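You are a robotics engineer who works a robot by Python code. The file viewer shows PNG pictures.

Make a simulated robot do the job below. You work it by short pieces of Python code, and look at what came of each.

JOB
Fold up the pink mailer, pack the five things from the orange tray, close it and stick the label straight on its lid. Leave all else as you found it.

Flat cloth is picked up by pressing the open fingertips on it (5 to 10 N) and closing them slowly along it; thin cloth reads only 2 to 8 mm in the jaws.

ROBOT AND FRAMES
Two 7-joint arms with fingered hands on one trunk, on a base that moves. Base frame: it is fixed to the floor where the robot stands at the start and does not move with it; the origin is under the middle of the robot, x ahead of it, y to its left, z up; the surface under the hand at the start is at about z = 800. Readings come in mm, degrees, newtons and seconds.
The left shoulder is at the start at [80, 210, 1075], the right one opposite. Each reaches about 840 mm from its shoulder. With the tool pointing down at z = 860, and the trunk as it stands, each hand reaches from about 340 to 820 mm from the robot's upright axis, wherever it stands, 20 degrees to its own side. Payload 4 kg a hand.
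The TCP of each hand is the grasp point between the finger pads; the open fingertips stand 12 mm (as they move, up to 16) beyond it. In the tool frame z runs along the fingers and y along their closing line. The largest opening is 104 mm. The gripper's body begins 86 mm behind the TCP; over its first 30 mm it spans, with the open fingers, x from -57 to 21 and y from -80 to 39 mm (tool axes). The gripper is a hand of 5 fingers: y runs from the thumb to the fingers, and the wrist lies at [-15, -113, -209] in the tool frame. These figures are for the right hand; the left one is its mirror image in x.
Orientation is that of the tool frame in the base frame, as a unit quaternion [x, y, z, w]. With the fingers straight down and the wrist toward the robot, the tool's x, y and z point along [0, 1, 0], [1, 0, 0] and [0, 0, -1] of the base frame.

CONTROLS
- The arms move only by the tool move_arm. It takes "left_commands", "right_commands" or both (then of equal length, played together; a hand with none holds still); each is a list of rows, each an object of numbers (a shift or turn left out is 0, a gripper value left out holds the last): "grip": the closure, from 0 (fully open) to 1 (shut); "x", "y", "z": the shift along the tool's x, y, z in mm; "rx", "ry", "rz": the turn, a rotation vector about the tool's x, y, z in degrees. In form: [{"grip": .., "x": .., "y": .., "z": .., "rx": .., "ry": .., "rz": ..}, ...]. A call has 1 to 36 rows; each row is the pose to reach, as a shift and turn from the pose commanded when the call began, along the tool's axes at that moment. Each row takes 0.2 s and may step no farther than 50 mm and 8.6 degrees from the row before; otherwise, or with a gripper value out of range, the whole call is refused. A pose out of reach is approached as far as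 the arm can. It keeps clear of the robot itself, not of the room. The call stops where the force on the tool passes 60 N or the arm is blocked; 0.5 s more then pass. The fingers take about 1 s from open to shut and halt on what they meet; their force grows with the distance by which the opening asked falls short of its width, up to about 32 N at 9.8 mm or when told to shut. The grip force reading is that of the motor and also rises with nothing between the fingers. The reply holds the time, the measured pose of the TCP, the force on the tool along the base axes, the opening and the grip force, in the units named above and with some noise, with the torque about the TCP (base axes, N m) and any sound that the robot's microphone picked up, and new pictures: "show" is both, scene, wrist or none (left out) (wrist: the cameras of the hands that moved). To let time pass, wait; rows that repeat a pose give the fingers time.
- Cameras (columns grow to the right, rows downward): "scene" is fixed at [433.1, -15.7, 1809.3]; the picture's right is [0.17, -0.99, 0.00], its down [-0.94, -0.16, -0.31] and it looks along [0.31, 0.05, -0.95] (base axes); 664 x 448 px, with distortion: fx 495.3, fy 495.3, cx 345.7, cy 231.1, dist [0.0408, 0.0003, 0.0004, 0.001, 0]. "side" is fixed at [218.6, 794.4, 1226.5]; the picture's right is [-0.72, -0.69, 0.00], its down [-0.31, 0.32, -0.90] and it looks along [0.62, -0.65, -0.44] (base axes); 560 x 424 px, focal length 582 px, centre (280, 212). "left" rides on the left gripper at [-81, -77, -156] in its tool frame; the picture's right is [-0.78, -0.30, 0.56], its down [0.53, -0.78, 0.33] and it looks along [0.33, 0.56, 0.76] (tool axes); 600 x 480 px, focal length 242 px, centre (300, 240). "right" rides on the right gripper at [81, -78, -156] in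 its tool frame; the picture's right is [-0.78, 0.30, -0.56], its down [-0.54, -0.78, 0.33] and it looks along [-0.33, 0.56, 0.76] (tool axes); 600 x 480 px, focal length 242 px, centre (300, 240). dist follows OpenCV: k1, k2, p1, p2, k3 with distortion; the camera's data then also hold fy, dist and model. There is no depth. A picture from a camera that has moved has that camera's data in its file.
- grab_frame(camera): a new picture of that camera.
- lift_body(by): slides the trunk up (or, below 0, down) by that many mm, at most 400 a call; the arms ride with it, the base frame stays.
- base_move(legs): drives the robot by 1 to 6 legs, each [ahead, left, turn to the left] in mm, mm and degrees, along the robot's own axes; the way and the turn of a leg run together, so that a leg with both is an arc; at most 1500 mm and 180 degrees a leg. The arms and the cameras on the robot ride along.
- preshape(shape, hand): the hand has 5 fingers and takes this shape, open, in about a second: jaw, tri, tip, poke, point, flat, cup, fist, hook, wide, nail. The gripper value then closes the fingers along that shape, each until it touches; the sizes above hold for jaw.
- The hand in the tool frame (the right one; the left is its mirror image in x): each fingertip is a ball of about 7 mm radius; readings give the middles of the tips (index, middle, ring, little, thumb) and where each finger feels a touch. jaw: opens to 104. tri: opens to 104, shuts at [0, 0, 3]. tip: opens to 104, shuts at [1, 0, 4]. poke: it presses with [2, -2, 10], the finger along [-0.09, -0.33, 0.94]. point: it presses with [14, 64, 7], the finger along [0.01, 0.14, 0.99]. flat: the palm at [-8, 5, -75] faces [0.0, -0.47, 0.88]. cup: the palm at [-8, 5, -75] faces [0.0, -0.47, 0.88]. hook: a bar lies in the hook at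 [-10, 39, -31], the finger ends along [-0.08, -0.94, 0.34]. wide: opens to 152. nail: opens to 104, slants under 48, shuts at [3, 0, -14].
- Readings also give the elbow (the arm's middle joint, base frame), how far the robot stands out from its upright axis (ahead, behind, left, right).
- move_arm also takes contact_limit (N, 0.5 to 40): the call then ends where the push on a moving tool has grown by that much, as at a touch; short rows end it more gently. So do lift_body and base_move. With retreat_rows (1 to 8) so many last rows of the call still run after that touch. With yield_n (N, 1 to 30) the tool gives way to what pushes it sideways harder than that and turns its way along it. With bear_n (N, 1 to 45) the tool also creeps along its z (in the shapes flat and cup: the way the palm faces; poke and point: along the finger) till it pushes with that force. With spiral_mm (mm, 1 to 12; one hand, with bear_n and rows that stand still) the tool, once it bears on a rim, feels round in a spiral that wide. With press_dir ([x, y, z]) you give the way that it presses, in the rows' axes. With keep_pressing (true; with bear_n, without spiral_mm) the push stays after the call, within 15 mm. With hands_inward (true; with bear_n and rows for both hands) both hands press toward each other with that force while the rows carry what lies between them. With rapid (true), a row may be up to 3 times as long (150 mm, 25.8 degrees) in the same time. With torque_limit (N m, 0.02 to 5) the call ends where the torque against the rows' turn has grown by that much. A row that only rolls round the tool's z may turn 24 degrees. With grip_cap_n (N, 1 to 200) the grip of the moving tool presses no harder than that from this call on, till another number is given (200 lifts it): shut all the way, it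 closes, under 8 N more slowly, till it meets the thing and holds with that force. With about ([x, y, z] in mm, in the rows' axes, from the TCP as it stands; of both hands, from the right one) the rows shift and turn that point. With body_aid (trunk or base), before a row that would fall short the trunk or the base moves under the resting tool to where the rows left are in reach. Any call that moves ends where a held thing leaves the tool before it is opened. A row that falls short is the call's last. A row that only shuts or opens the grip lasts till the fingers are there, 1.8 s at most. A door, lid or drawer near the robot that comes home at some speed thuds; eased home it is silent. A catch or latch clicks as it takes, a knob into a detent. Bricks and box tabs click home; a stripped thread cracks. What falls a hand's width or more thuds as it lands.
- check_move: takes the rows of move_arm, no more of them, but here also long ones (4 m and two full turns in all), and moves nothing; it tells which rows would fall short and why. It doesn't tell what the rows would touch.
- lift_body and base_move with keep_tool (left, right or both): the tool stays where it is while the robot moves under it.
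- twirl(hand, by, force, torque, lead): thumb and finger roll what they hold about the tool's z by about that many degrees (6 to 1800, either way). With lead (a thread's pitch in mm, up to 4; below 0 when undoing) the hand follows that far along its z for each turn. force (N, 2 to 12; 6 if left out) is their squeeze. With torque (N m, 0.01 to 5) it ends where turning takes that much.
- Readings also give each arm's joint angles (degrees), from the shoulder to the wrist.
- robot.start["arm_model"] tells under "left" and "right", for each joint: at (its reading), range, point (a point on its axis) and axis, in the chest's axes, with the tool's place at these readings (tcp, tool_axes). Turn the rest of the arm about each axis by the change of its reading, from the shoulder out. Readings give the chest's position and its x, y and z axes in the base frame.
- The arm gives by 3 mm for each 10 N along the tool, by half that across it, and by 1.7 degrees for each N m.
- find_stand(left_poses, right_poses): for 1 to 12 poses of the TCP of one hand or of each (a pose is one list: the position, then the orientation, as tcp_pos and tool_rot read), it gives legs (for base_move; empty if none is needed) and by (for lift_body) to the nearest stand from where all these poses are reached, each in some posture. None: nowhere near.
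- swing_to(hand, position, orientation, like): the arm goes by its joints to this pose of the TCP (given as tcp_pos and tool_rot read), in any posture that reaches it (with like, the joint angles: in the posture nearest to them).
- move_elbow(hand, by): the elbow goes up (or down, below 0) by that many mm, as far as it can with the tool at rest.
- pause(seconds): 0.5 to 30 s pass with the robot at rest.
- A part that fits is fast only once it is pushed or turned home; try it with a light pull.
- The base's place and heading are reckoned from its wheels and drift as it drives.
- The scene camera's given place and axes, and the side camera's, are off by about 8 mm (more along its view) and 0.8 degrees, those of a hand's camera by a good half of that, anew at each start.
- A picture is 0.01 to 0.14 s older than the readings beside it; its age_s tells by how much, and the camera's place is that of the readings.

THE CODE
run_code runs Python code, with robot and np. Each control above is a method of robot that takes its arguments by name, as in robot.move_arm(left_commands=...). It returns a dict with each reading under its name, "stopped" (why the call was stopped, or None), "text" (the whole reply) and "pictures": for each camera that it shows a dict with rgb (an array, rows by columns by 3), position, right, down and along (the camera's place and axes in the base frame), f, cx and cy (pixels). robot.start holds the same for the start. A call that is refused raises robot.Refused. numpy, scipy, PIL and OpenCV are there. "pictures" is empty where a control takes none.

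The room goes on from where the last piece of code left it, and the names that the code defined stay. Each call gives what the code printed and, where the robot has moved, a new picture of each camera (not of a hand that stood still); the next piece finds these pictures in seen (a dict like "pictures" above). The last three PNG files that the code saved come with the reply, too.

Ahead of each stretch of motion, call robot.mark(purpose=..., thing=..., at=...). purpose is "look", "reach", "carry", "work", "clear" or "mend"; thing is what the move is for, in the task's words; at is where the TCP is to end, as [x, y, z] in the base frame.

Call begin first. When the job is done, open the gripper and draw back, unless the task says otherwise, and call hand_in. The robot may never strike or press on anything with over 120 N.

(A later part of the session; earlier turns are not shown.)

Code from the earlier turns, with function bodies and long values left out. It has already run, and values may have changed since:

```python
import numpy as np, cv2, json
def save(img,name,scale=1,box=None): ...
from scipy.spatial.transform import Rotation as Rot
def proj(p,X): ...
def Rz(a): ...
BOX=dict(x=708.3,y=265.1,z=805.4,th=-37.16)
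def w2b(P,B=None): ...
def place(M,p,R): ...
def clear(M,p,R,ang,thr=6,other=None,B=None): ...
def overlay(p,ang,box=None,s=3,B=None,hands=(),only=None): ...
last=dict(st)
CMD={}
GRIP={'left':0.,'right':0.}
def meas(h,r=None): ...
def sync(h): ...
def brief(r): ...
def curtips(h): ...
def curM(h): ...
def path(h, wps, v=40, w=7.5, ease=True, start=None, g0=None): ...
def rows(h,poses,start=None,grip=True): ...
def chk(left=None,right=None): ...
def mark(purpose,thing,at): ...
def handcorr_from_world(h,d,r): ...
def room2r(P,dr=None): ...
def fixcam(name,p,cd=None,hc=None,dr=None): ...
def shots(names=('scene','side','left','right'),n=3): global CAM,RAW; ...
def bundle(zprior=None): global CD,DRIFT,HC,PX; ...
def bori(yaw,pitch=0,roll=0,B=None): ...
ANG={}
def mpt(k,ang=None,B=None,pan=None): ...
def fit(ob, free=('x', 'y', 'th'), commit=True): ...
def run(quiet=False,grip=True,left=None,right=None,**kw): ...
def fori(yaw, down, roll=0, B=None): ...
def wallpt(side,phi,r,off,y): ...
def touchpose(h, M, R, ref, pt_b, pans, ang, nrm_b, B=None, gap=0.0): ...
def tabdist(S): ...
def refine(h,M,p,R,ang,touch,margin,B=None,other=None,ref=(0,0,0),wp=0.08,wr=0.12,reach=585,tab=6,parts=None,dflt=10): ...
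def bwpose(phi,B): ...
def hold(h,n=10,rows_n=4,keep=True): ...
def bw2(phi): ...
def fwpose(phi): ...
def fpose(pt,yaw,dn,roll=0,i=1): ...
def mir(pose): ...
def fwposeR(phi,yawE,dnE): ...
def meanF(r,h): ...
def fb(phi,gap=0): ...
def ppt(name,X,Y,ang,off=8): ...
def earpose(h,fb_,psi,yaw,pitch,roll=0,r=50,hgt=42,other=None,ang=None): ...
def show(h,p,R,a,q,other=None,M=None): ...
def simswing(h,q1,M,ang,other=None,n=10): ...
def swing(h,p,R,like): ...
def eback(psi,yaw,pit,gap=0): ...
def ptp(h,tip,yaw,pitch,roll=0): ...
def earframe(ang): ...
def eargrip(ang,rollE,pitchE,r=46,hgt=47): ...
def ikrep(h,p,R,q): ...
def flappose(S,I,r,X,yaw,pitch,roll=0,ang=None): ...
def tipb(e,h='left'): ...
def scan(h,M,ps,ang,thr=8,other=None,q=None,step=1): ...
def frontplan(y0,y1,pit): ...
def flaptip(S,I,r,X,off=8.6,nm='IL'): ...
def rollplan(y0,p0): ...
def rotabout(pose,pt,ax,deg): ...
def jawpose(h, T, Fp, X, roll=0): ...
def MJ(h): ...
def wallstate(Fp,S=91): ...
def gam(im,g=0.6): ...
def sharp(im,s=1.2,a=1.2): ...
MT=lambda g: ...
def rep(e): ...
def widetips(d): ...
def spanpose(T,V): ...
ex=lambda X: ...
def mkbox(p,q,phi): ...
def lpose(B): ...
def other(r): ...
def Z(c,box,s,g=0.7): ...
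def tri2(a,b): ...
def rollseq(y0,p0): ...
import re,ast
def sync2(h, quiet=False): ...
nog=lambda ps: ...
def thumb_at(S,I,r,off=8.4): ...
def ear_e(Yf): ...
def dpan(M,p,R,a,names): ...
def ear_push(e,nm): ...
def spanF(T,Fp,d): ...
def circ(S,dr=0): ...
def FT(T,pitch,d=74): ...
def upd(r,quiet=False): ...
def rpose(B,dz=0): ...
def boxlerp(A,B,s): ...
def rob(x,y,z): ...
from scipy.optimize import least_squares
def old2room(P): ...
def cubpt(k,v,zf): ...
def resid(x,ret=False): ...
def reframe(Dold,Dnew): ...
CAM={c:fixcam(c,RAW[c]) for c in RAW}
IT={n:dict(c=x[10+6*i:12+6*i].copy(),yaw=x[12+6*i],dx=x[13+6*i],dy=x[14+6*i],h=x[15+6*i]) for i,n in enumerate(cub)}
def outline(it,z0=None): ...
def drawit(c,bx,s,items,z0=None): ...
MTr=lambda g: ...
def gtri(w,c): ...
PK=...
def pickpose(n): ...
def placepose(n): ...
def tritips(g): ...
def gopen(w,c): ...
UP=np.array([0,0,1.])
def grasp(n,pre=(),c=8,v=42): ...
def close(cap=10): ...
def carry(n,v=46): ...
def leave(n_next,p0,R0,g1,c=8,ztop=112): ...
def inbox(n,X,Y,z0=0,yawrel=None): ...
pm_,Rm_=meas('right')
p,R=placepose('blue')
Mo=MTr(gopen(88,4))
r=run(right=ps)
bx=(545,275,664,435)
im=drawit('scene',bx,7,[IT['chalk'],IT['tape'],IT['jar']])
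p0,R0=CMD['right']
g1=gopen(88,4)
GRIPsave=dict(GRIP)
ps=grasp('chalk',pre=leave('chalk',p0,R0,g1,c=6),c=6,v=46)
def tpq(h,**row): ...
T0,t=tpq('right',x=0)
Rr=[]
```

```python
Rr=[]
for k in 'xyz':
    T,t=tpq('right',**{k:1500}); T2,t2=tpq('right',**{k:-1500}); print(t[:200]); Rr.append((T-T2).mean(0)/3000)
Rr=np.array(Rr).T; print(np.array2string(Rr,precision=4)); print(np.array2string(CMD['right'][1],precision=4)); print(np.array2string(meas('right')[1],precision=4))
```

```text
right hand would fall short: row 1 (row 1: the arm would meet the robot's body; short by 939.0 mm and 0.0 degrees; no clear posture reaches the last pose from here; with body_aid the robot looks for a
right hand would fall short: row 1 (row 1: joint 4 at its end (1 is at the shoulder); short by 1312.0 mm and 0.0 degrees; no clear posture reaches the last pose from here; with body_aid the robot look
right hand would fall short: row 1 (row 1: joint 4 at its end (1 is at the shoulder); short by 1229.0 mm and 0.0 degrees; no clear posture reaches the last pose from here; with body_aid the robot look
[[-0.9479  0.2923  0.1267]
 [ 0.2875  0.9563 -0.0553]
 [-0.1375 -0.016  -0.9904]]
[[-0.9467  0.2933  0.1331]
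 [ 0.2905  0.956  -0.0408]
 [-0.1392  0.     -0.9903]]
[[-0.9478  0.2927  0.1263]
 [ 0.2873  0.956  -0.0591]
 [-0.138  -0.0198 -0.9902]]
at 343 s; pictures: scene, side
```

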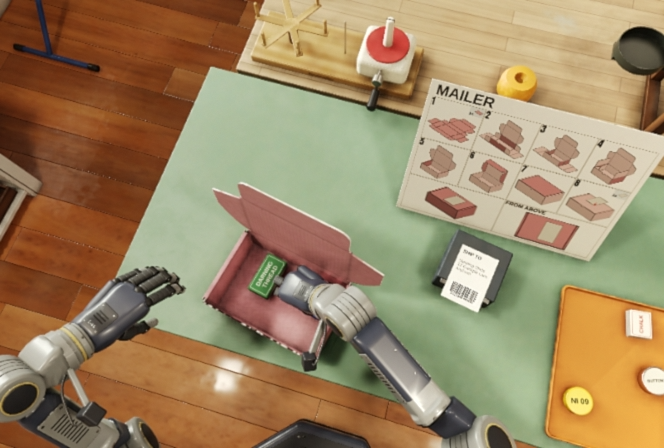

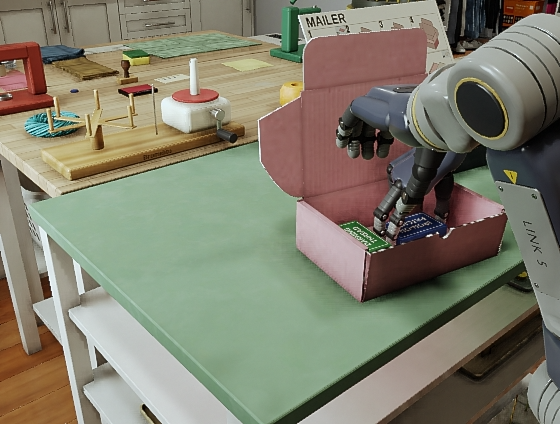

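```python
def sync3(h,quiet=False):
    cols=[];mids=[]
    for k in 'xyz':
        T=tpq(h,**{k:1500})[0]; T2=tpq(h,**{k:-1500})[0]; cols.append((T-T2).mean(0)/3000); mids.append((T+T2)/2)
    U,_,Vt=np.linalg.svd(np.array(cols).T); R=U@Vt
    c=(np.mean(mids,0)-np.array(last[h+'_fingertips'])@R.T).mean(0); p,Rm=meas(h)
    if not quiet: print(h,'cmd-meas',np.round(c-p,1),'deg',round(np.degrees(Rot.from_matrix(R@Rm.T).magnitude()),2),'cmd-record',np.round(c-CMD[h][0],1),round(np.degrees(Rot.from_matrix(R@CMD[h][1].T).magnitude()),2))
    CMD[h]=(c,R)
sync3('right'); sync3('left')
IT['chalk']['c0']=IT['chalk']['c'].copy(); IT['chalk']['c']=IT['chalk']['c0']+[-3.5,0]
p0,R0=CMD['right']; g1=gopen(88,4)
GRIPsave=dict(GRIP); GRIP['right']=g1
ps=grasp('chalk',pre=leave('chalk',p0,R0,g1,c=6),c=6,v=46); GRIP.update(GRIPsave)
chk(right=ps)
mark('clear','blue box',p0)
r=run(right=[(p0,R0,g1)])
ps=grasp('chalk',pre=leave('chalk',p0,R0,g1,c=6),c=6,v=46)
mark('reach','chalk',pickpose('chalk')[0])
r=run(right=ps); other(r)
print(pickpose('chalk')[0],r['right_force'],r['right_finger_gap'],r.get('right_touch'))
if not r['bad'] and np.linalg.norm(r['right_force'])<3:
    r=close(10); other(r); print(r['right_fingertips'],r.get('right_touch'))
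```

```text
right cmd-meas [-0.7 -1.1 -0.4] deg 0.22 cmd-record [ 0.3 -0.7  0.1] 0.92
left cmd-meas [-0.5  1.1  0.7] deg 0.12 cmd-record [ 0.4  1.4 -0.4] 0.03
check: every row is in reach
right fingertips at the last pose, as now bent (base frame): [[723.0, -558.0, 813.0], [724.0, -575.0, 816.0], [672.0, -583.0, 887.0], [671.0, -594.0, 893.0], [623.0, -568.0, 816.0]]
t 345.0 stopped: None
  left box [-119.6  131.7  188.3] w [521.9, 307.2, 990.8] F [1.1, 0.5, 0.1] gap 61.7 gf 0.0 elb [272.9, 344.9, 862.0]
  right box [ 18.3 -44.9  13.6] w [601.9, 97.9, 816.1] F [-0.8, 0.3, -1.4] gap 93.4 gf 0.0 elb [387.2, -242.7, 953.6]
  > left_mean force: [0.01, -0.2, 0.03]
  > right_mean force: [-0.06, -0.09, 0.46]
  > right joints allow a turn about the tool's z of: [160.0, -80.0]
t 349.9 stopped: None
  left box [-120.8  131.9  189.4] w [520.8, 307.7, 991.9] F [-0.2, -0.1, 0.1] gap 61.7 gf 0.1 elb [269.9, 344.3, 859.6]
  right box [ 284.6 -659.4   18.1] w [676.2, -567.7, 820.6] F [-2.1, 0.9, 3.4] gap 66.9 gf 0.0 elb [297.7, -414.4, 993.6]
  > right_touch: [[8.8, 42.8, 8.5], [-6.4, 42.1, 9.9], -, -, -]
  > right joints allow a turn about the tool's z of: [100.0, -20.0]
[]
[ 676.6 -567.1  818.7] [-2.1, 0.9, 3.4] 66.9 [[8.8, 42.8, 8.5], [-6.4, 42.1, 9.9], None, None, None]
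at 350 s; pictures: scene, right, side
```

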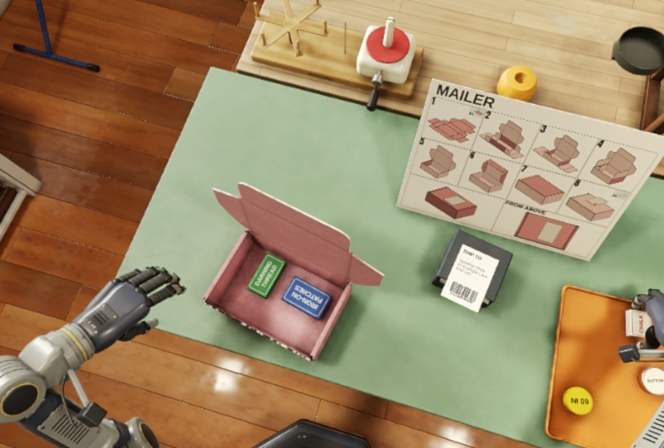

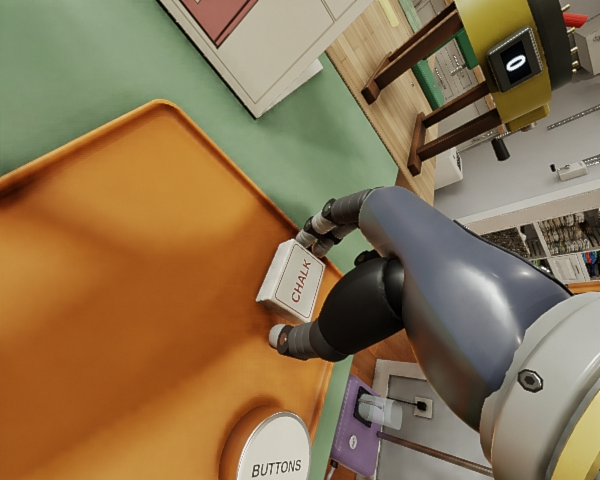

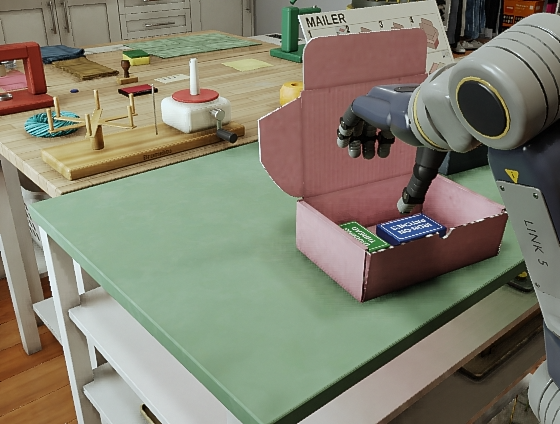

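```python
r=close(10); other(r); print(r['right_fingertips'],r.get('right_touch'))
shots(('scene',))
bx=(190,170,400,370)
PK['chalk']['pl']=(22,-44,14)
im=overlay(CAM['scene'],ANG,bx,4).copy()
for n in PK:
    X,Y,z=PK[n]['pl']
    for ring in outline(inbox(n,X,Y),802.5+z):
        u=np.array([(proj(CAM['scene'],P)+0.5-bx[:2])*4 for P in ring]); cv2.polylines(im,[u.round().astype(np.int32)],False,(255,255,0),1)
save(im,'a.png')
```

```text
t 351.4 stopped: None
  left box [-120.1  131.5  189.3] w [521.3, 307.2, 991.8] F [-0.8, 0.8, 0.0] gap 61.7 gf 0.0 elb [269.9, 344.3, 859.6]
  right box [ 286.  -659.6   15.8] w [677.5, -568.3, 818.3] F [0.7, 0.0, 0.1] gap 46.7 gf 9.9 elb [297.7, -414.4, 993.6]
  > left_mean force: [-0.04, 0.11, 0.13]
  > right_mean force: [0.17, -0.02, 1.74]
  > right_touch: [[10.2, 24.9, 6.7], [-8.3, 23.2, 3.5], -, -, [-0.3, -28.9, 3.2]]
  > right joints allow a turn about the tool's z of: [100.0, -20.0]
[]
[[8.8, 27.7, 4.3], [-9.0, 27.2, 4.3], [-24.8, -6.7, -56.9], [-36.9, -8.5, -62.7], [-0.3, -35.0, 2.7]] [[10.2, 24.9, 6.7], [-8.3, 23.2, 3.5], None, None, [-0.3, -28.9, 3.2]]
at 351 s; pictures: scene, right, side, a.png
```

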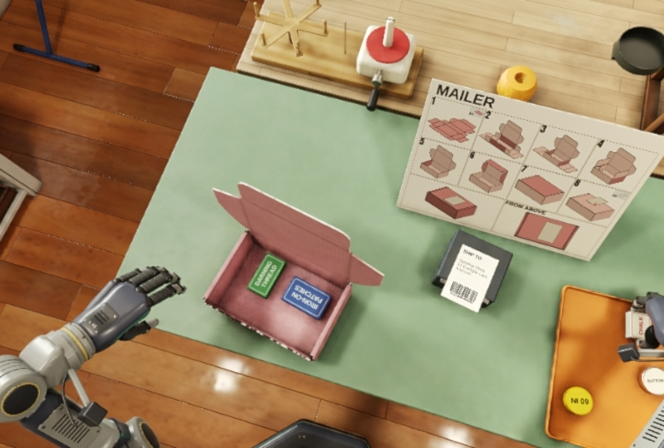

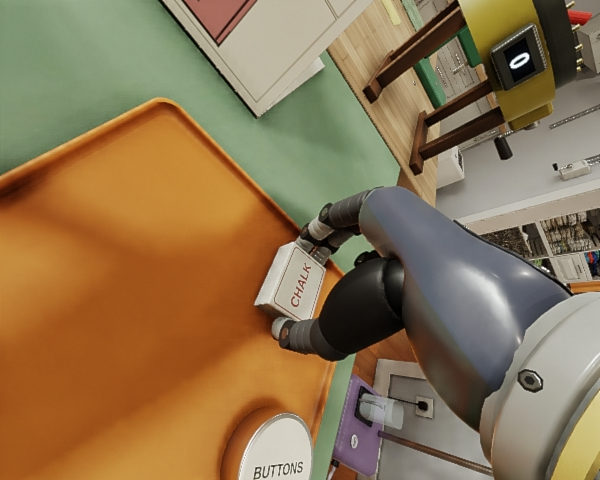

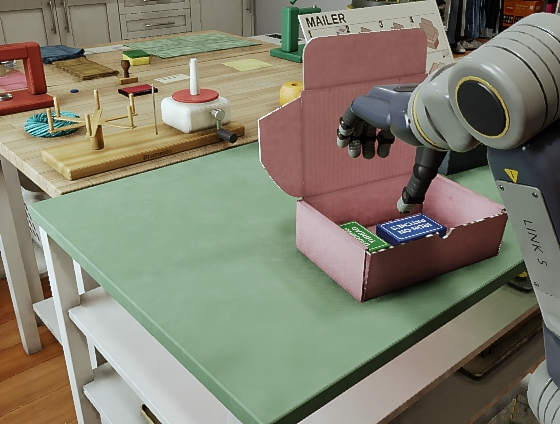

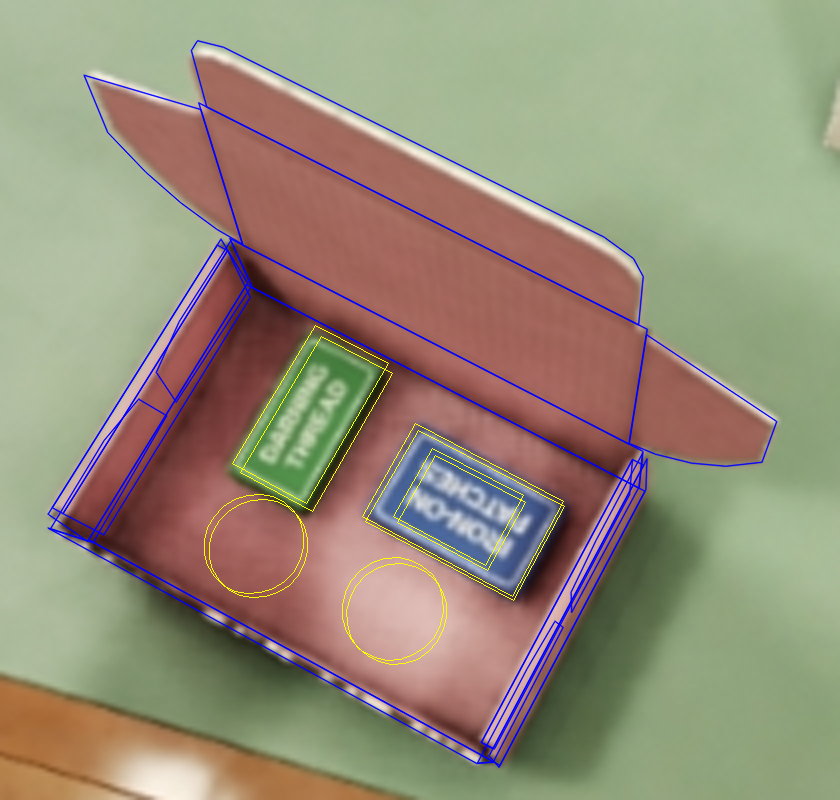

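```python
PK['chalk']['pl']=(22,-41,14)
ps=carry('chalk'); chk(right=ps); Mh=curM('right'); q=scan('right',Mh,ps,ANG,thr=8,step=4)
mark('carry','chalk',placepose('chalk')[0])
r=run(right=ps); other(r); print(r['right_fingertips'],r.get('right_touch'))
```

```text
check: every row is in reach
right fingertips at the last pose, as now bent (base frame): [[607.0, 130.0, 827.0], [624.0, 125.0, 829.0], [620.0, 89.0, 892.0], [631.0, 85.0, 899.0], [596.0, 67.0, 829.0]]
0 [285, -659, 23] [47, 68, -42, 34, 53, -59, -38]  
4 [221, -562, 94] [56, 65, -52, 68, 59, -74, -27]  
8 [121, -415, 122] [61, 72, -71, 96, 71, -73, -10]  
12 [27, -259, 122] [46, 77, -78, 109, 68, -70, 7]  
16 [6, -92, 114] [15, 76, -75, 89, 70, -67, -4]  
20 [22, -41, 33] [4, 64, -70, 72, 64, -62, -21]  
t 356.1 stopped: None
  left box [-120.3  133.7  188.4] w [521.8, 309.3, 990.9] F [0.6, -0.3, -0.5] gap 61.7 gf 0.1 elb [269.9, 344.3, 859.6]
  right box [ 20.7 -41.8  29.7] w [605.1, 100.2, 832.2] F [-0.2, -0.2, 2.3] gap 44.7 gf 9.8 elb [393.6, -241.9, 958.2]
  > right_touch: [[10.2, 24.4, 6.7], [-9.2, 22.9, 3.5], -, -, [0.5, -29.1, 3.2]]
  > right joints allow a turn about the tool's z of: [160.0, -80.0]
[]
[[8.8, 27.7, 4.3], [-8.5, 27.4, 4.6], [-25.1, -4.0, -65.9], [-36.8, -6.3, -70.1], [-0.1, -35.1, 3.3]] [[10.2, 24.4, 6.7], [-9.2, 22.9, 3.5], None, None, [0.5, -29.1, 3.2]]
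at 356 s; pictures: scene, right, side
```

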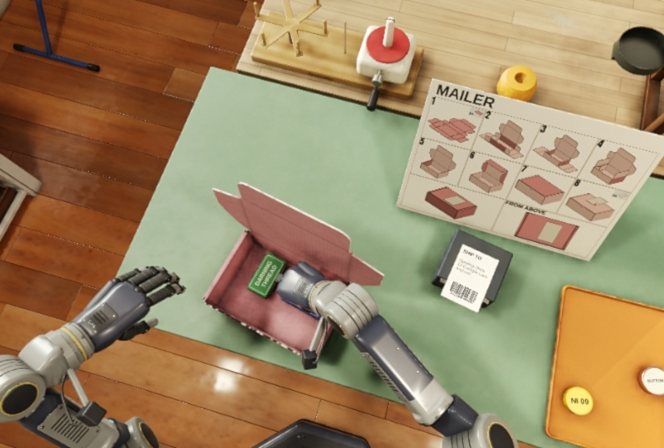

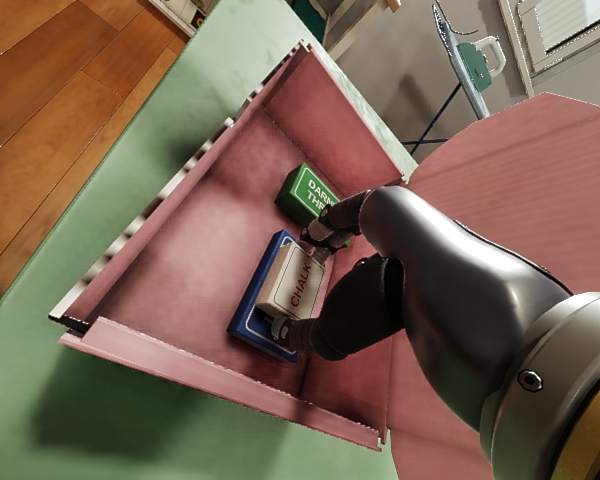

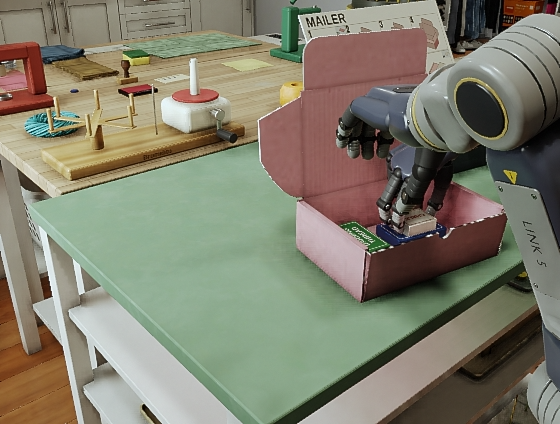

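```python
shots(('scene',))
bx=(545,335,664,435)
save(drawit('scene',bx,8,[IT['tape'],IT['jar']]),'a.png')
sync3('right')
p0,R0=CMD['right']; g1=gopen(50,5)
GRIPsave=dict(GRIP); GRIP['right']=g1
ps=grasp('tape',pre=leave('tape',p0,R0,g1,c=9),c=9,v=46); GRIP.update(GRIPsave)
chk(right=ps); q=scan('right',MTr,ps,ANG,thr=8,step=4)
```

```text
right cmd-meas [ 1.1  0.7 -0. ] deg 0.17 cmd-record [-0.3  0.3  0.2] 0.0
check: every row is in reach
right fingertips at the last pose, as now bent (base frame): [[541.0, -453.0, 811.0], [536.0, -470.0, 813.0], [504.0, -474.0, 884.0], [500.0, -485.0, 889.0], [479.0, -448.0, 813.0]]
0 [22, -41, 37] [2, 61, -63, 72, 60, -66, -23]  
4 [-6, -134, 118] [22, 73, -74, 98, 66, -72, 5]  
8 [19, -311, 122] [56, 77, -79, 115, 69, -70, 13]  
12 [68, -484, 119] [79, 71, -74, 108, 71, -74, 0]  
16 [95, -600, 59] [83, 52, -67, 100, 44, -79, 5]  
19 [95, -600, 14] [71, 32, -46, 98, 28, -82, -12]  TABLE-ff3:5
at 356 s; pictures: scene, side, a.png
```

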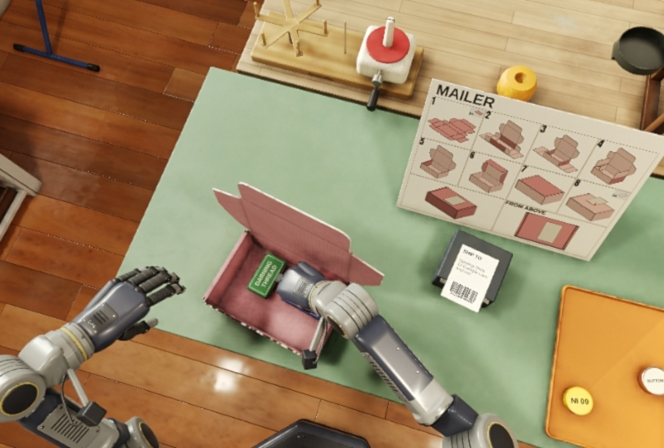

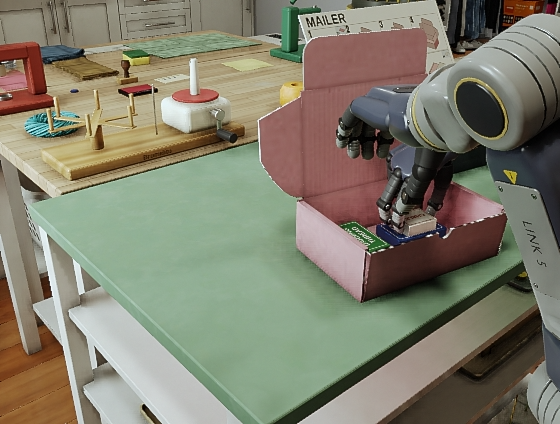

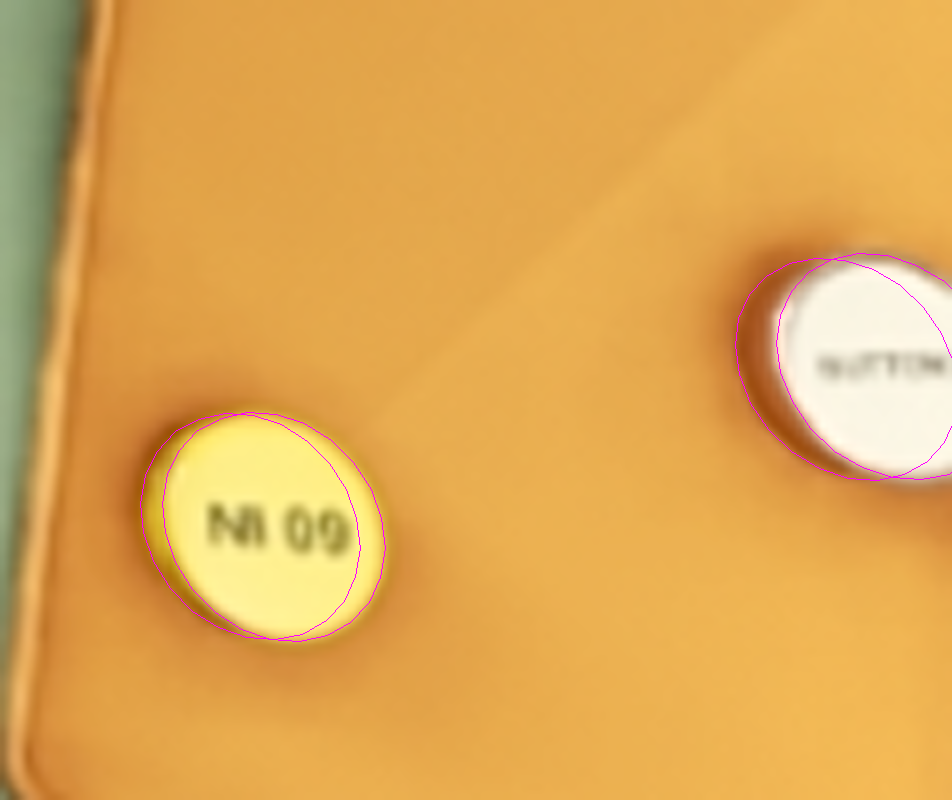

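```python
PK['tape']['z']=12.8
mark('clear','chalk',p0)
r=run(right=[(p0,R0,g1)])
ps=grasp('tape',pre=leave('tape',p0,R0,g1,c=9),c=9,v=46)
mark('reach','tape measure',pickpose('tape')[0])
r=run(right=ps); other(r)
print(pickpose('tape')[0],r['right_force'],r['right_finger_gap'],r.get('right_touch'))
if not r['bad'] and np.linalg.norm(r['right_force'])<3.5:
    r=close(10); other(r); print(r['right_fingertips'],r.get('right_touch'))
```

```text
t 357.4 stopped: None
  left box [-120.   133.8  188.1] w [522.1, 309.3, 990.6] F [0.6, 0.4, -1.0] gap 61.7 gf 0.1 elb [269.9, 344.3, 859.6]
  right box [ 22.2 -40.   28.6] w [607.1, 101.5, 831.1] F [1.0, 0.1, 0.6] gap 61.6 gf 0.1 elb [392.7, -243.2, 961.7]
  > left_mean force: [0.07, 0.03, -0.08]
  > right_mean force: [-0.04, -0.06, 1.35]
  > right joints allow a turn about the tool's z of: [160.0, -80.0]
t 361.8 stopped: None
  left box [-120.8  132.6  188.2] w [521.0, 308.4, 990.7] F [0.2, -0.6, 0.6] gap 61.7 gf 0.1 elb [271.6, 346.2, 858.0]
  right box [  95.5 -601.1   15.5] w [512.5, -456.4, 818.0] F [0.3, -0.4, 1.2] gap 69.5 gf 0.1 elb [151.5, -359.5, 875.6]
  > right_touch: [[12.1, 44.3, 11.7], -, -, -, -]
  > right joints allow a turn about the tool's z of: [90.0, -170.0]
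[]
[ 511.8 -455.4  816.5] [0.3, -0.4, 1.2] 69.5 [[12.1, 44.3, 11.7], None, None, None, None]
t 363.5 stopped: None
  left box [-120.5  132.6  188. ] w [521.2, 308.3, 990.5] F [-0.1, -0.2, 0.0] gap 61.7 gf 0.1 elb [271.6, 346.2, 858.0]
  right box [  95.7 -600.6   15.6] w [512.9, -456.0, 818.1] F [0.5, -0.2, 3.3] gap 46.8 gf 9.9 elb [153.0, -356.3, 876.3]
  > left_mean force: [-0.04, -0.02, -0.12]
  > right_mean force: [0.93, -0.41, 2.39]
  > right_touch: [[13.8, 36.9, 13.0], [-7.0, 23.0, 4.4], -, -, [1.0, -24.3, 2.8]]
  > right joints allow a turn about the tool's z of: [90.0, -170.0]
[]
[[9.3, 34.6, 3.7], [-8.4, 27.0, 3.6], [-25.0, -7.1, -57.4], [-35.5, -8.0, -63.8], [0.6, -30.1, 3.2]] [[13.8, 36.9, 13.0], [-7.0, 23.0, 4.4], None, None, [1.0, -24.3, 2.8]]
at 364 s; pictures: scene, right, side
```

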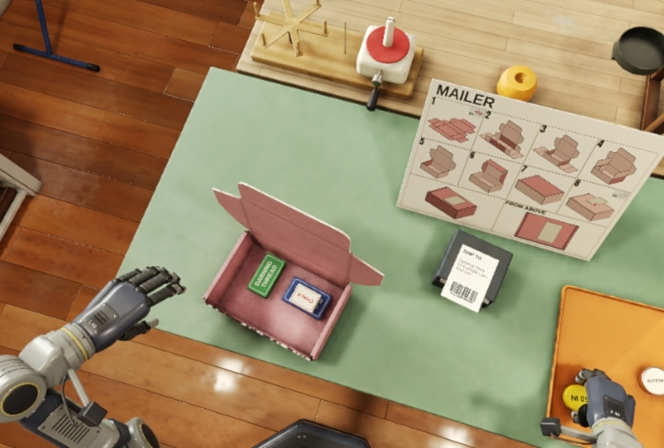

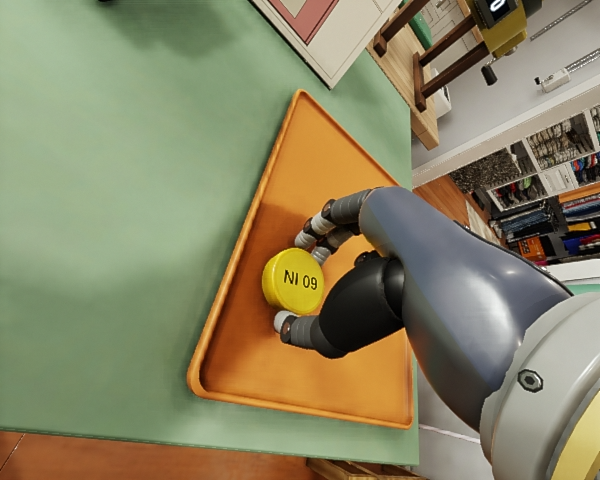

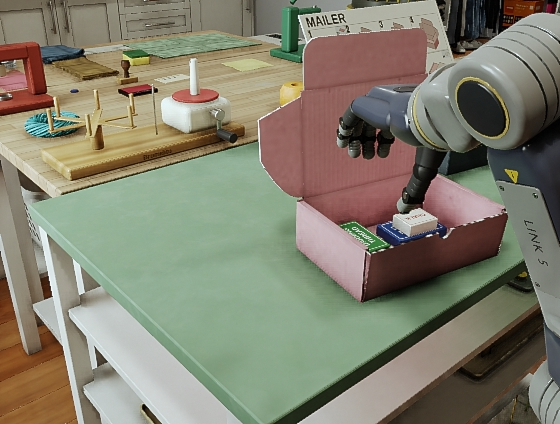

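```python
p0,R0=CMD['right']
PK['tape']['pl']=(-41,40,0); PK['tape']['z']=14.3
mark('carry','tape measure',placepose('tape')[0])
r=run(right=[(p0+UP*3,R0,None),(p0+UP*6,R0,None)]); print(r['right_fingertips'],r.get('right_touch'))
t=r.get('right_touch'); ok=t and all(t[i] is not None for i in (0,1,4)) and r['right_finger_gap']>42
print(ok)
ps=carry('tape'); chk(right=ps); Mh=curM('right'); q=scan('right',Mh,ps,ANG,thr=8,step=4)
```

```text
t 364.4 stopped: None
  left box [-120.5  132.4  188.2] w [521.2, 308.1, 990.7] F [0.2, 0.2, -0.4] gap 61.7 gf 0.1 elb [271.6, 346.2, 858.0]
  right box [  96.7 -600.6   19.9] w [513.8, -456.3, 822.4] F [0.4, 0.9, -0.4] gap 42.2 gf 10.1 elb [153.6, -361.1, 882.1]
  > right_touch: [[6.8, 25.2, 2.9], [-7.5, 22.7, 4.6], -, -, [1.4, -23.4, 4.0]]
  > right joints allow a turn about the tool's z of: [90.0, -170.0]
[[8.5, 29.6, 3.7], [-8.4, 27.0, 3.6], [-25.4, -6.3, -63.5], [-36.1, -6.4, -69.4], [0.3, -30.5, 3.4]] [[6.8, 25.2, 2.9], [-7.5, 22.7, 4.6], None, None, [1.4, -23.4, 4.0]]
True
check: every row is in reach
right fingertips at the last pose, as now bent (base frame): [[575.0, 227.0, 812.0], [589.0, 218.0, 814.0], [586.0, 183.0, 883.0], [595.0, 179.0, 889.0], [559.0, 169.0, 814.0]]
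0 [95, -600, 27] [72, 35, -47, 99, 30, -84, -10]  
4 [76, -519, 105] [76, 56, -63, 107, 56, -85, -2]  
8 [34, -364, 122] [65, 75, -78, 116, 68, -72, 13]  
12 [-14, -195, 122] [34, 79, -80, 110, 64, -71, 24]  
16 [-50, -28, 108] [3, 76, -75, 86, 64, -67, 9]  
20 [-41, 40, 32] [-11, 66, -70, 67, 56, -60, -2]  
21 [-41, 40, 18] [-12, 63, -69, 66, 54, -60, -3]  base-ff3:7
22 [-41, 40, 15] [-12, 62, -67, 66, 53, -60, -4]  base-ff3:3 TABLE-ff3:5
at 364 s; pictures: scene, right, side
```

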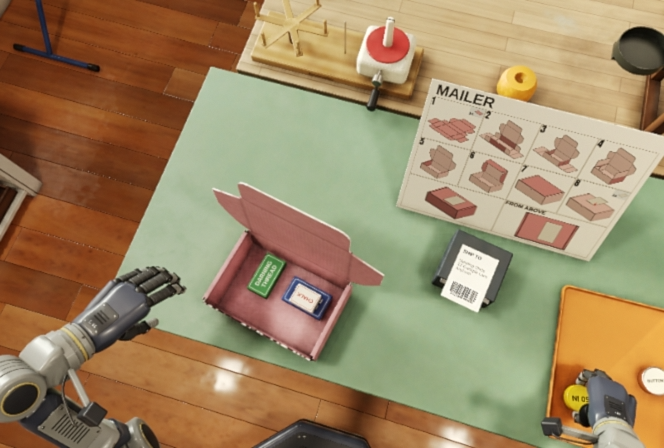

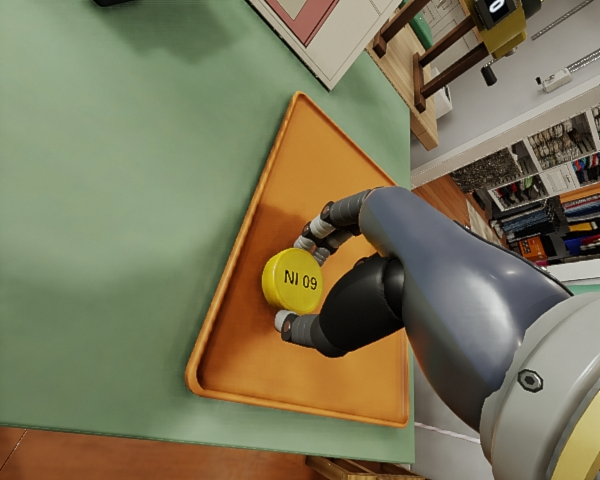

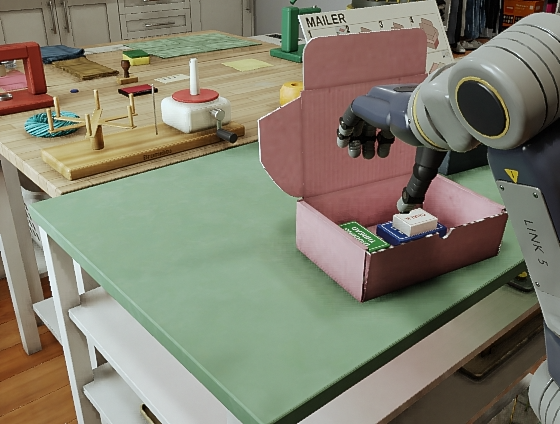

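```python
PK['tape']['pl']=(-35.5,19,0); PK['tape']['py']=90
ps=carry('tape'); chk(right=ps); q=scan('right',Mh,ps,ANG,thr=8,step=6)
r=run(right=ps); other(r); print(r['right_fingertips'],r.get('right_touch'))
```

```text
check: every row is in reach
right fingertips at the last pose, as now bent (base frame): [[571.0, 206.0, 812.0], [586.0, 198.0, 814.0], [586.0, 163.0, 883.0], [596.0, 160.0, 889.0], [561.0, 146.0, 814.0]]
0 [95, -600, 27] [72, 35, -47, 99, 30, -84, -10]  
6 [59, -452, 122] [75, 68, -71, 111, 69, -77, 0]  
12 [-15, -190, 122] [33, 78, -79, 109, 66, -70, 18]  
18 [-36, 18, 59] [-6, 69, -71, 70, 64, -63, -10]  
20 [-35, 19, 18] [-7, 63, -69, 68, 60, -60, -13]  base-ff3:7
21 [-35, 19, 15] [-8, 62, -68, 68, 59, -60, -14]  base-ff3:3 TABLE-ff3:5
t 369.3 stopped: None
  left box [-120.7  132.8  188.1] w [521.1, 308.6, 990.6] F [-0.7, -0.1, 0.4] gap 61.7 gf 0.1 elb [271.8, 342.3, 862.4]
  right box [-34.4  19.5  15. ] w [570.4, 174.9, 817.5] F [0.3, 0.3, 0.8] gap 36.5 gf 7.0 elb [402.2, -193.6, 961.1]
  > right_touch: [[9.1, 25.6, 4.6], [-5.8, 19.1, 3.7], -, -, [1.0, -22.9, 3.2]]
  > right joints allow a turn about the tool's z of: [140.0, -70.0]
[]
[[8.4, 29.4, 3.8], [-7.8, 22.6, 3.7], [-24.9, -5.8, -65.3], [-36.7, -6.4, -71.2], [-0.2, -26.0, 2.9]] [[9.1, 25.6, 4.6], [-5.8, 19.1, 3.7], None, None, [1.0, -22.9, 3.2]]
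at 369 s; pictures: scene, right, side
```

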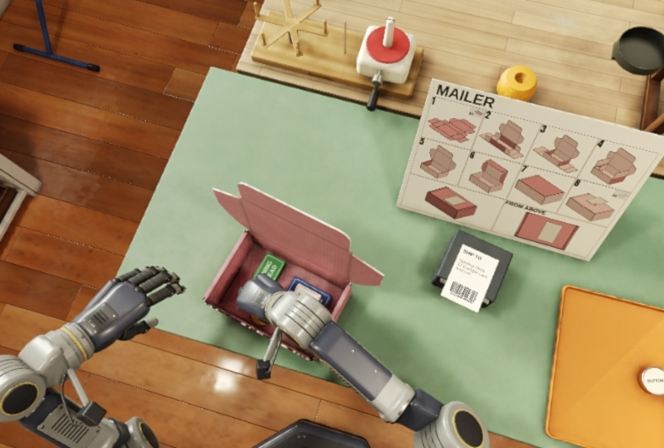

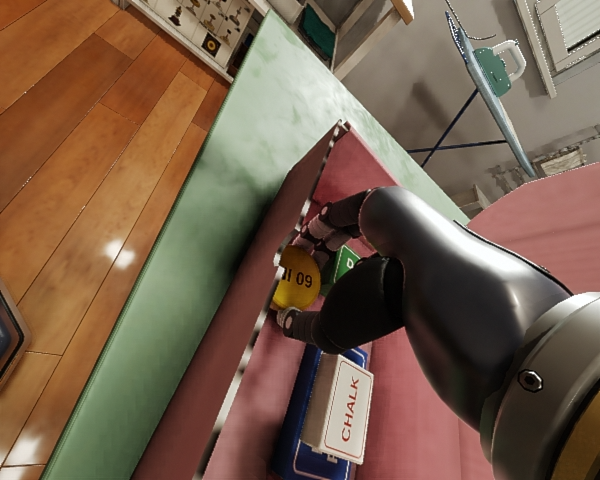

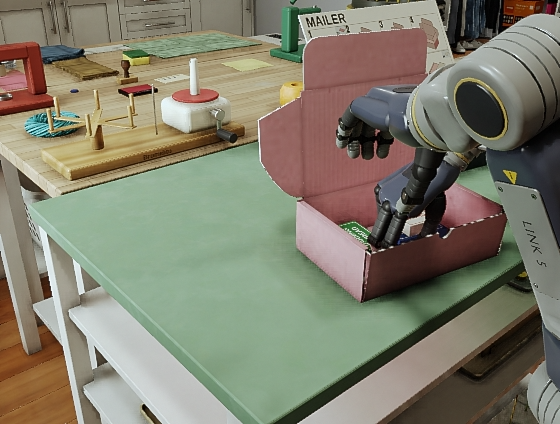

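```python
def disc(r):
    P=np.array([t for t in r['right_touch'] if t is not None])[:,:2]
    s=least_squares(lambda c:np.linalg.norm(P-c,axis=1)-25,[5,0]); p,R=meas('right'); return s.x,w2b(p+R@np.r_[s.x,0])
print(disc(r))
p0,R0=CMD['right']; d=Rz(BOX['th'])@np.array([6,-2,0.])
r=run(right=[(p0+d*0.5,R0,None),(p0+d,R0,None)],grip_cap_n=4); print(r['right_fingertips'],r.get('right_touch'))
if r.get('right_touch'): print(disc(r))
```

```text
(array([10.6,  0.4]), array([-44.9,  19.9,  14. ]))
t 370.2 stopped: None
  left box [-120.7  132.8  188.1] w [521.1, 308.6, 990.6] F [0.4, 0.4, -1.3] gap 61.7 gf 0.1 elb [271.8, 342.3, 862.4]
  right box [-28.6  17.1  15. ] w [575.2, 171.0, 817.5] F [-0.5, -0.4, -0.3] gap 38.7 gf 2.5 elb [399.9, -196.6, 963.7]
  > right_touch: [[8.7, 23.9, 4.1], [-5.9, 18.6, 2.7], -, -, [2.4, -24.6, 2.7]]
  > right joints allow a turn about the tool's z of: [130.0, -60.0]
[[8.4, 29.4, 3.8], [-9.2, 23.1, 4.0], [-25.2, -4.4, -62.5], [-36.1, -6.8, -67.5], [-0.4, -27.9, 3.0]] [[8.7, 23.9, 4.1], [-5.9, 18.6, 2.7], None, None, [2.4, -24.6, 2.7]]
(array([ 9.9, -0.9]), array([-38.5,  16.3,  14.1]))
at 370 s; pictures: scene, right, side
```

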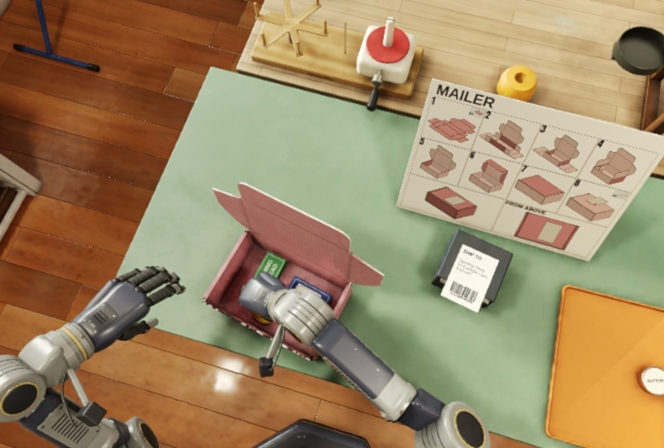

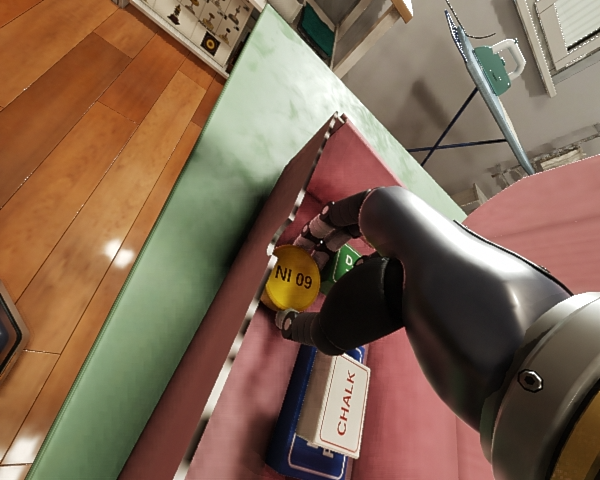

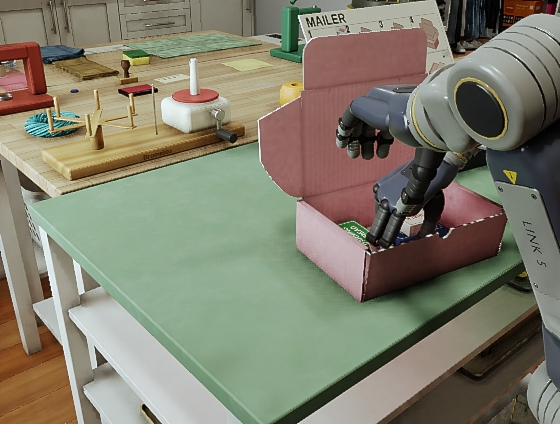

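```python
sync3('right')
p0,R0=CMD['right']; g1=gopen(48,4); PK['jar']['z']=16.5; PK['jar']['roll']=-4; PK['jar']['off']=0.5
GRIPsave=dict(GRIP); GRIP['right']=g1
ps=grasp('jar',pre=leave('jar',p0,R0,g1,c=9),c=9,v=46); GRIP.update(GRIPsave)
chk(right=ps); q=scan('right',MTr,ps,ANG,thr=8,step=5)
mark('clear','tape measure',p0)
r=run(right=[(p0,R0,g1)],grip_cap_n=8)
ps=grasp('jar',pre=leave('jar',p0,R0,g1,c=9),c=9,v=46)
mark('reach','button jar',pickpose('jar')[0])
r=run(right=ps); other(r)
print(pickpose('jar')[0],r['right_force'],r['right_finger_gap'],r.get('right_touch'))
if not r['bad'] and np.linalg.norm(r['right_force'])<3.5:
    r=close(8); other(r); print(r['right_fingertips'],r.get('right_touch')); print(disc(r))
```

```text
right cmd-meas [-0.9  0.  -0.1] deg 0.42 cmd-record [-0.1 -0.1  0.1] 0.01
check: every row is in reach
right fingertips at the last pose, as now bent (base frame): [[608.0, -592.0, 815.0], [597.0, -607.0, 817.0], [567.0, -611.0, 885.0], [562.0, -621.0, 890.0], [550.0, -585.0, 817.0]]
0 [-30, 17, 22] [-9, 60, -63, 67, 56, -63, -16]  
5 [-29, -105, 116] [17, 73, -74, 97, 65, -72, 8]  
10 [35, -315, 122] [56, 77, -79, 112, 70, -70, 13]  
15 [118, -519, 111] [75, 70, -72, 97, 68, -72, -2]  
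20 [197, -712, 62] [68, 64, -55, 62, 53, -68, -13]  
t 371.7 stopped: None
  left box [-120.7  132.8  188.1] w [521.1, 308.6, 990.6] F [-0.9, 0.0, 0.2] gap 61.7 gf 0.0 elb [271.8, 342.3, 862.4]
  right box [-28.6  17.2  15. ] w [575.3, 171.0, 817.5] F [0.5, 0.2, -0.7] gap 56.2 gf 0.1 elb [399.9, -196.6, 963.7]
  > left_mean force: [0.08, 0.05, 0.03]
  > right_mean force: [-0.03, -0.08, -0.08]
  > right joints allow a turn about the tool's z of: [130.0, -60.0]
t 377.6 stopped: None
  left box [-119.9  131.5  189.5] w [521.5, 307.1, 992.0] F [0.0, -0.1, -0.2] gap 61.7 gf 0.0 elb [271.8, 342.3, 862.4]
  right box [ 196.6 -711.8   18.7] w [576.7, -591.9, 821.2] F [0.4, -0.4, -0.4] gap 68.7 gf 0.1 elb [215.4, -418.2, 945.0]
  > right joints allow a turn about the tool's z of: [120.0, -50.0]
[]
[ 576.5 -592.4  820.2] [0.4, -0.4, -0.4] 68.7 None
t 379.3 stopped: None
  left box [-119.9  131.4  189.5] w [521.5, 307.0, 992.0] F [-0.6, 0.5, 0.0] gap 61.7 gf 0.1 elb [271.8, 342.3, 862.4]
  right box [ 196.4 -711.9   18.3] w [576.5, -592.0, 820.8] F [0.2, 0.7, -0.4] gap 44.2 gf 7.7 elb [215.4, -418.2, 945.0]
  > left_mean force: [-0.05, 0.21, 0.21]
  > right_mean force: [0.02, 0.14, 0.17]
  > right_touch: [[7.3, 23.5, 4.0], [-7.6, 23.9, 2.7], -, -, [-0.1, -27.5, 2.7]]
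  > right joints allow a turn about the tool's z of: [120.0, -50.0]
[]
[[8.5, 28.4, 3.3], [-8.7, 27.7, 3.8], [-24.8, -7.1, -59.4], [-36.2, -8.0, -66.3], [0.0, -32.1, 2.5]] [[7.3, 23.5, 4.0], [-7.6, 23.9, 2.7], None, None, [-0.1, -27.5, 2.7]]
(array([-0.5, -1. ]), array([ 195.4, -712.5,   18.3]))
at 379 s; pictures: scene, right, side
```

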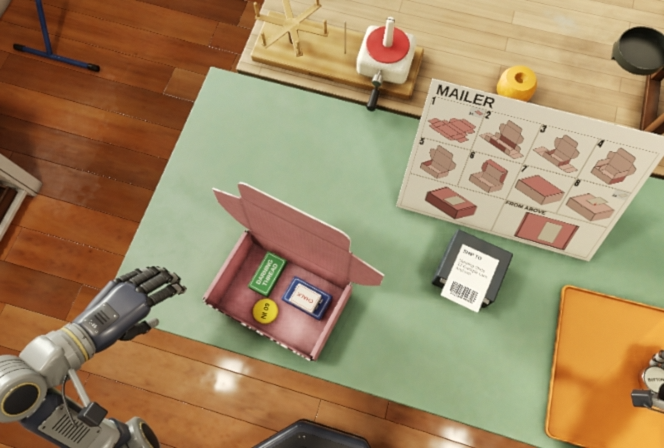

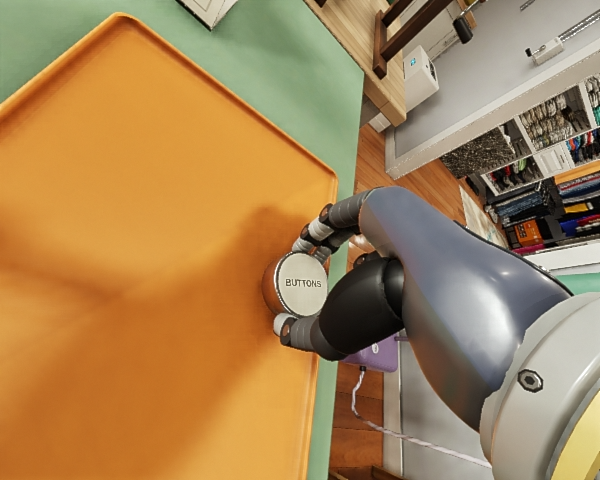

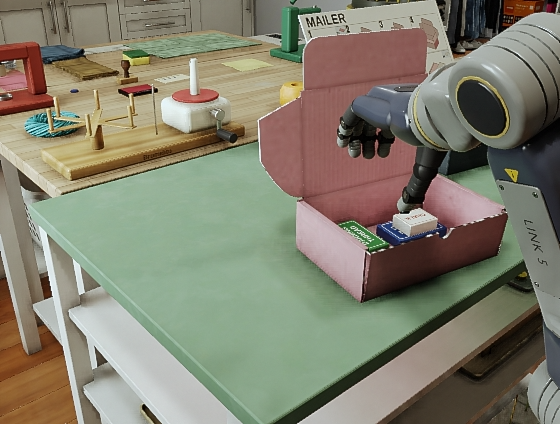

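```python
PK['jar']['pl']=(-35,-54,0); PK['jar']['py']=90; PK['jar']['z']=16.8; PK['jar']['off']=0
shots(('scene',))
bx=(190,170,400,370)
im=overlay(CAM['scene'],ANG,bx,4).copy()
for n in ['jar']:
    X,Y,z=PK[n]['pl']
    for ring in outline(inbox(n,X,Y),802.5+z):
        u=np.array([(proj(CAM['scene'],P)+0.5-bx[:2])*4 for P in ring]); cv2.polylines(im,[u.round().astype(np.int32)],False,(255,255,0),1)
save(im,'a.png')
ps=carry('jar'); chk(right=ps); Mh=curM('right'); q=scan('right',Mh,ps,ANG,thr=8,step=6)
```

```text
check: every row is in reach
right fingertips at the last pose, as now bent (base frame): [[549.0, 134.0, 815.0], [566.0, 129.0, 816.0], [566.0, 92.0, 881.0], [576.0, 88.0, 888.0], [539.0, 74.0, 817.0]]
0 [197, -712, 24] [63, 56, -42, 60, 43, -68, -19]  
6 [122, -528, 110] [72, 63, -63, 95, 62, -79, -6]  
12 [22, -282, 122] [50, 77, -79, 112, 69, -70, 15]  
18 [-38, -59, 91] [9, 72, -75, 87, 71, -66, -7]  
22 [-35, -54, 17] [8, 60, -74, 82, 62, -63, -13]  base-ff3:6
at 379 s; pictures: scene, side, a.png
```

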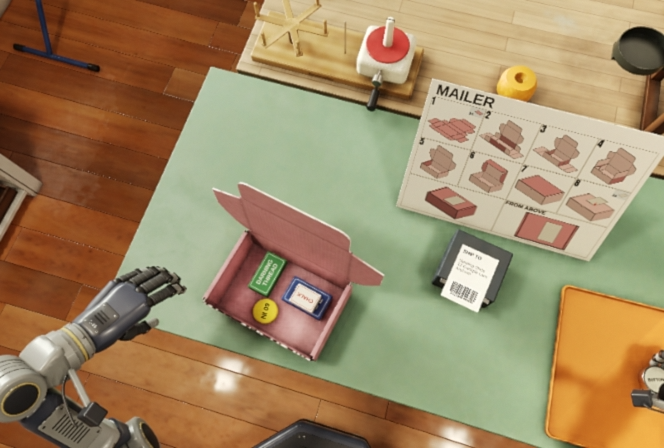

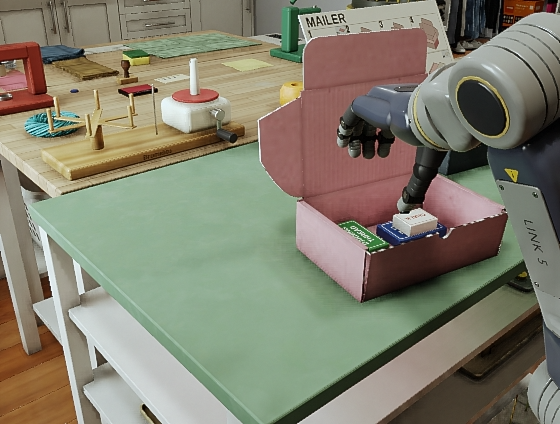

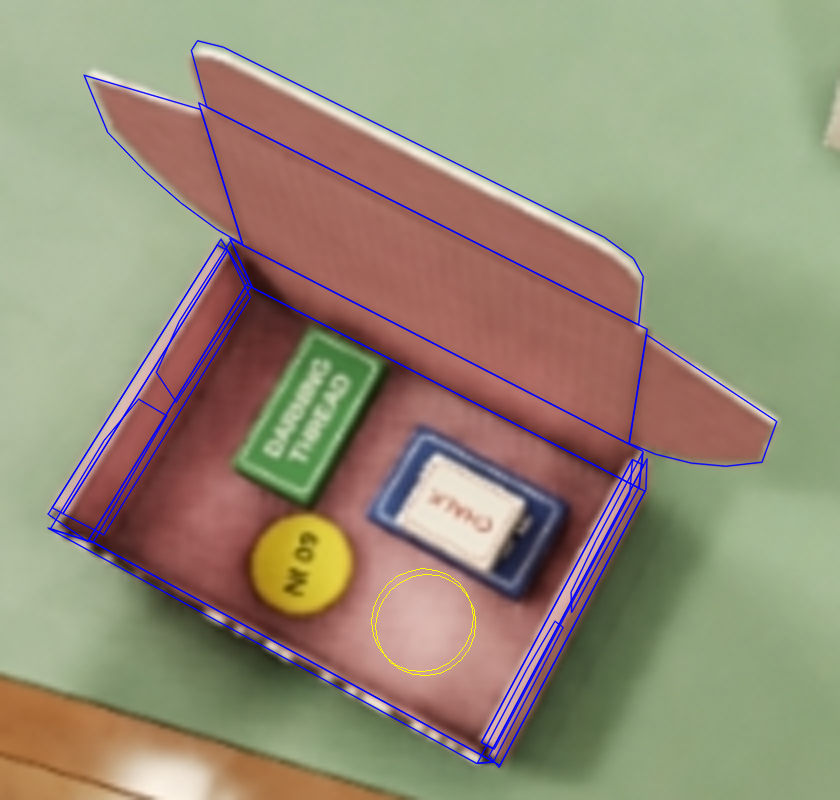

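```python
PK['jar']['pl']=(-34,-58,0)
ps=carry('jar')
mark('carry','button jar',placepose('jar')[0])
r=run(right=ps); other(r); print(r['right_fingertips'],r.get('right_touch')); print(disc(r))
```

```text
t 385.0 stopped: None
  left box [-122.   132.4  187.9] w [519.8, 308.6, 990.4] F [0.1, 0.5, 0.7] gap 61.7 gf 0.0 elb [271.8, 342.3, 862.4]
  right box [-33.5 -57.9  17.2] w [548.5, 100.7, 819.7] F [0.6, 0.4, -0.1] gap 44.1 gf 8.2 elb [371.5, -256.5, 936.2]
  > right_touch: [[7.5, 23.1, 3.6], [-8.1, 22.7, 2.3], -, -, [0.1, -26.8, 2.6]]
  > right joints allow a turn about the tool's z of: [120.0, -110.0]
[]
[[9.1, 27.7, 4.7], [-8.7, 27.7, 3.8], [-25.1, -4.7, -65.8], [-35.7, -6.1, -71.5], [0.0, -32.1, 2.5]] [[7.5, 23.1, 3.6], [-8.1, 22.7, 2.3], None, None, [0.1, -26.8, 2.6]]
(array([ 0.2, -1.2]), array([-33.8, -59.1,  17.2]))
at 385 s; pictures: scene, right, side
```

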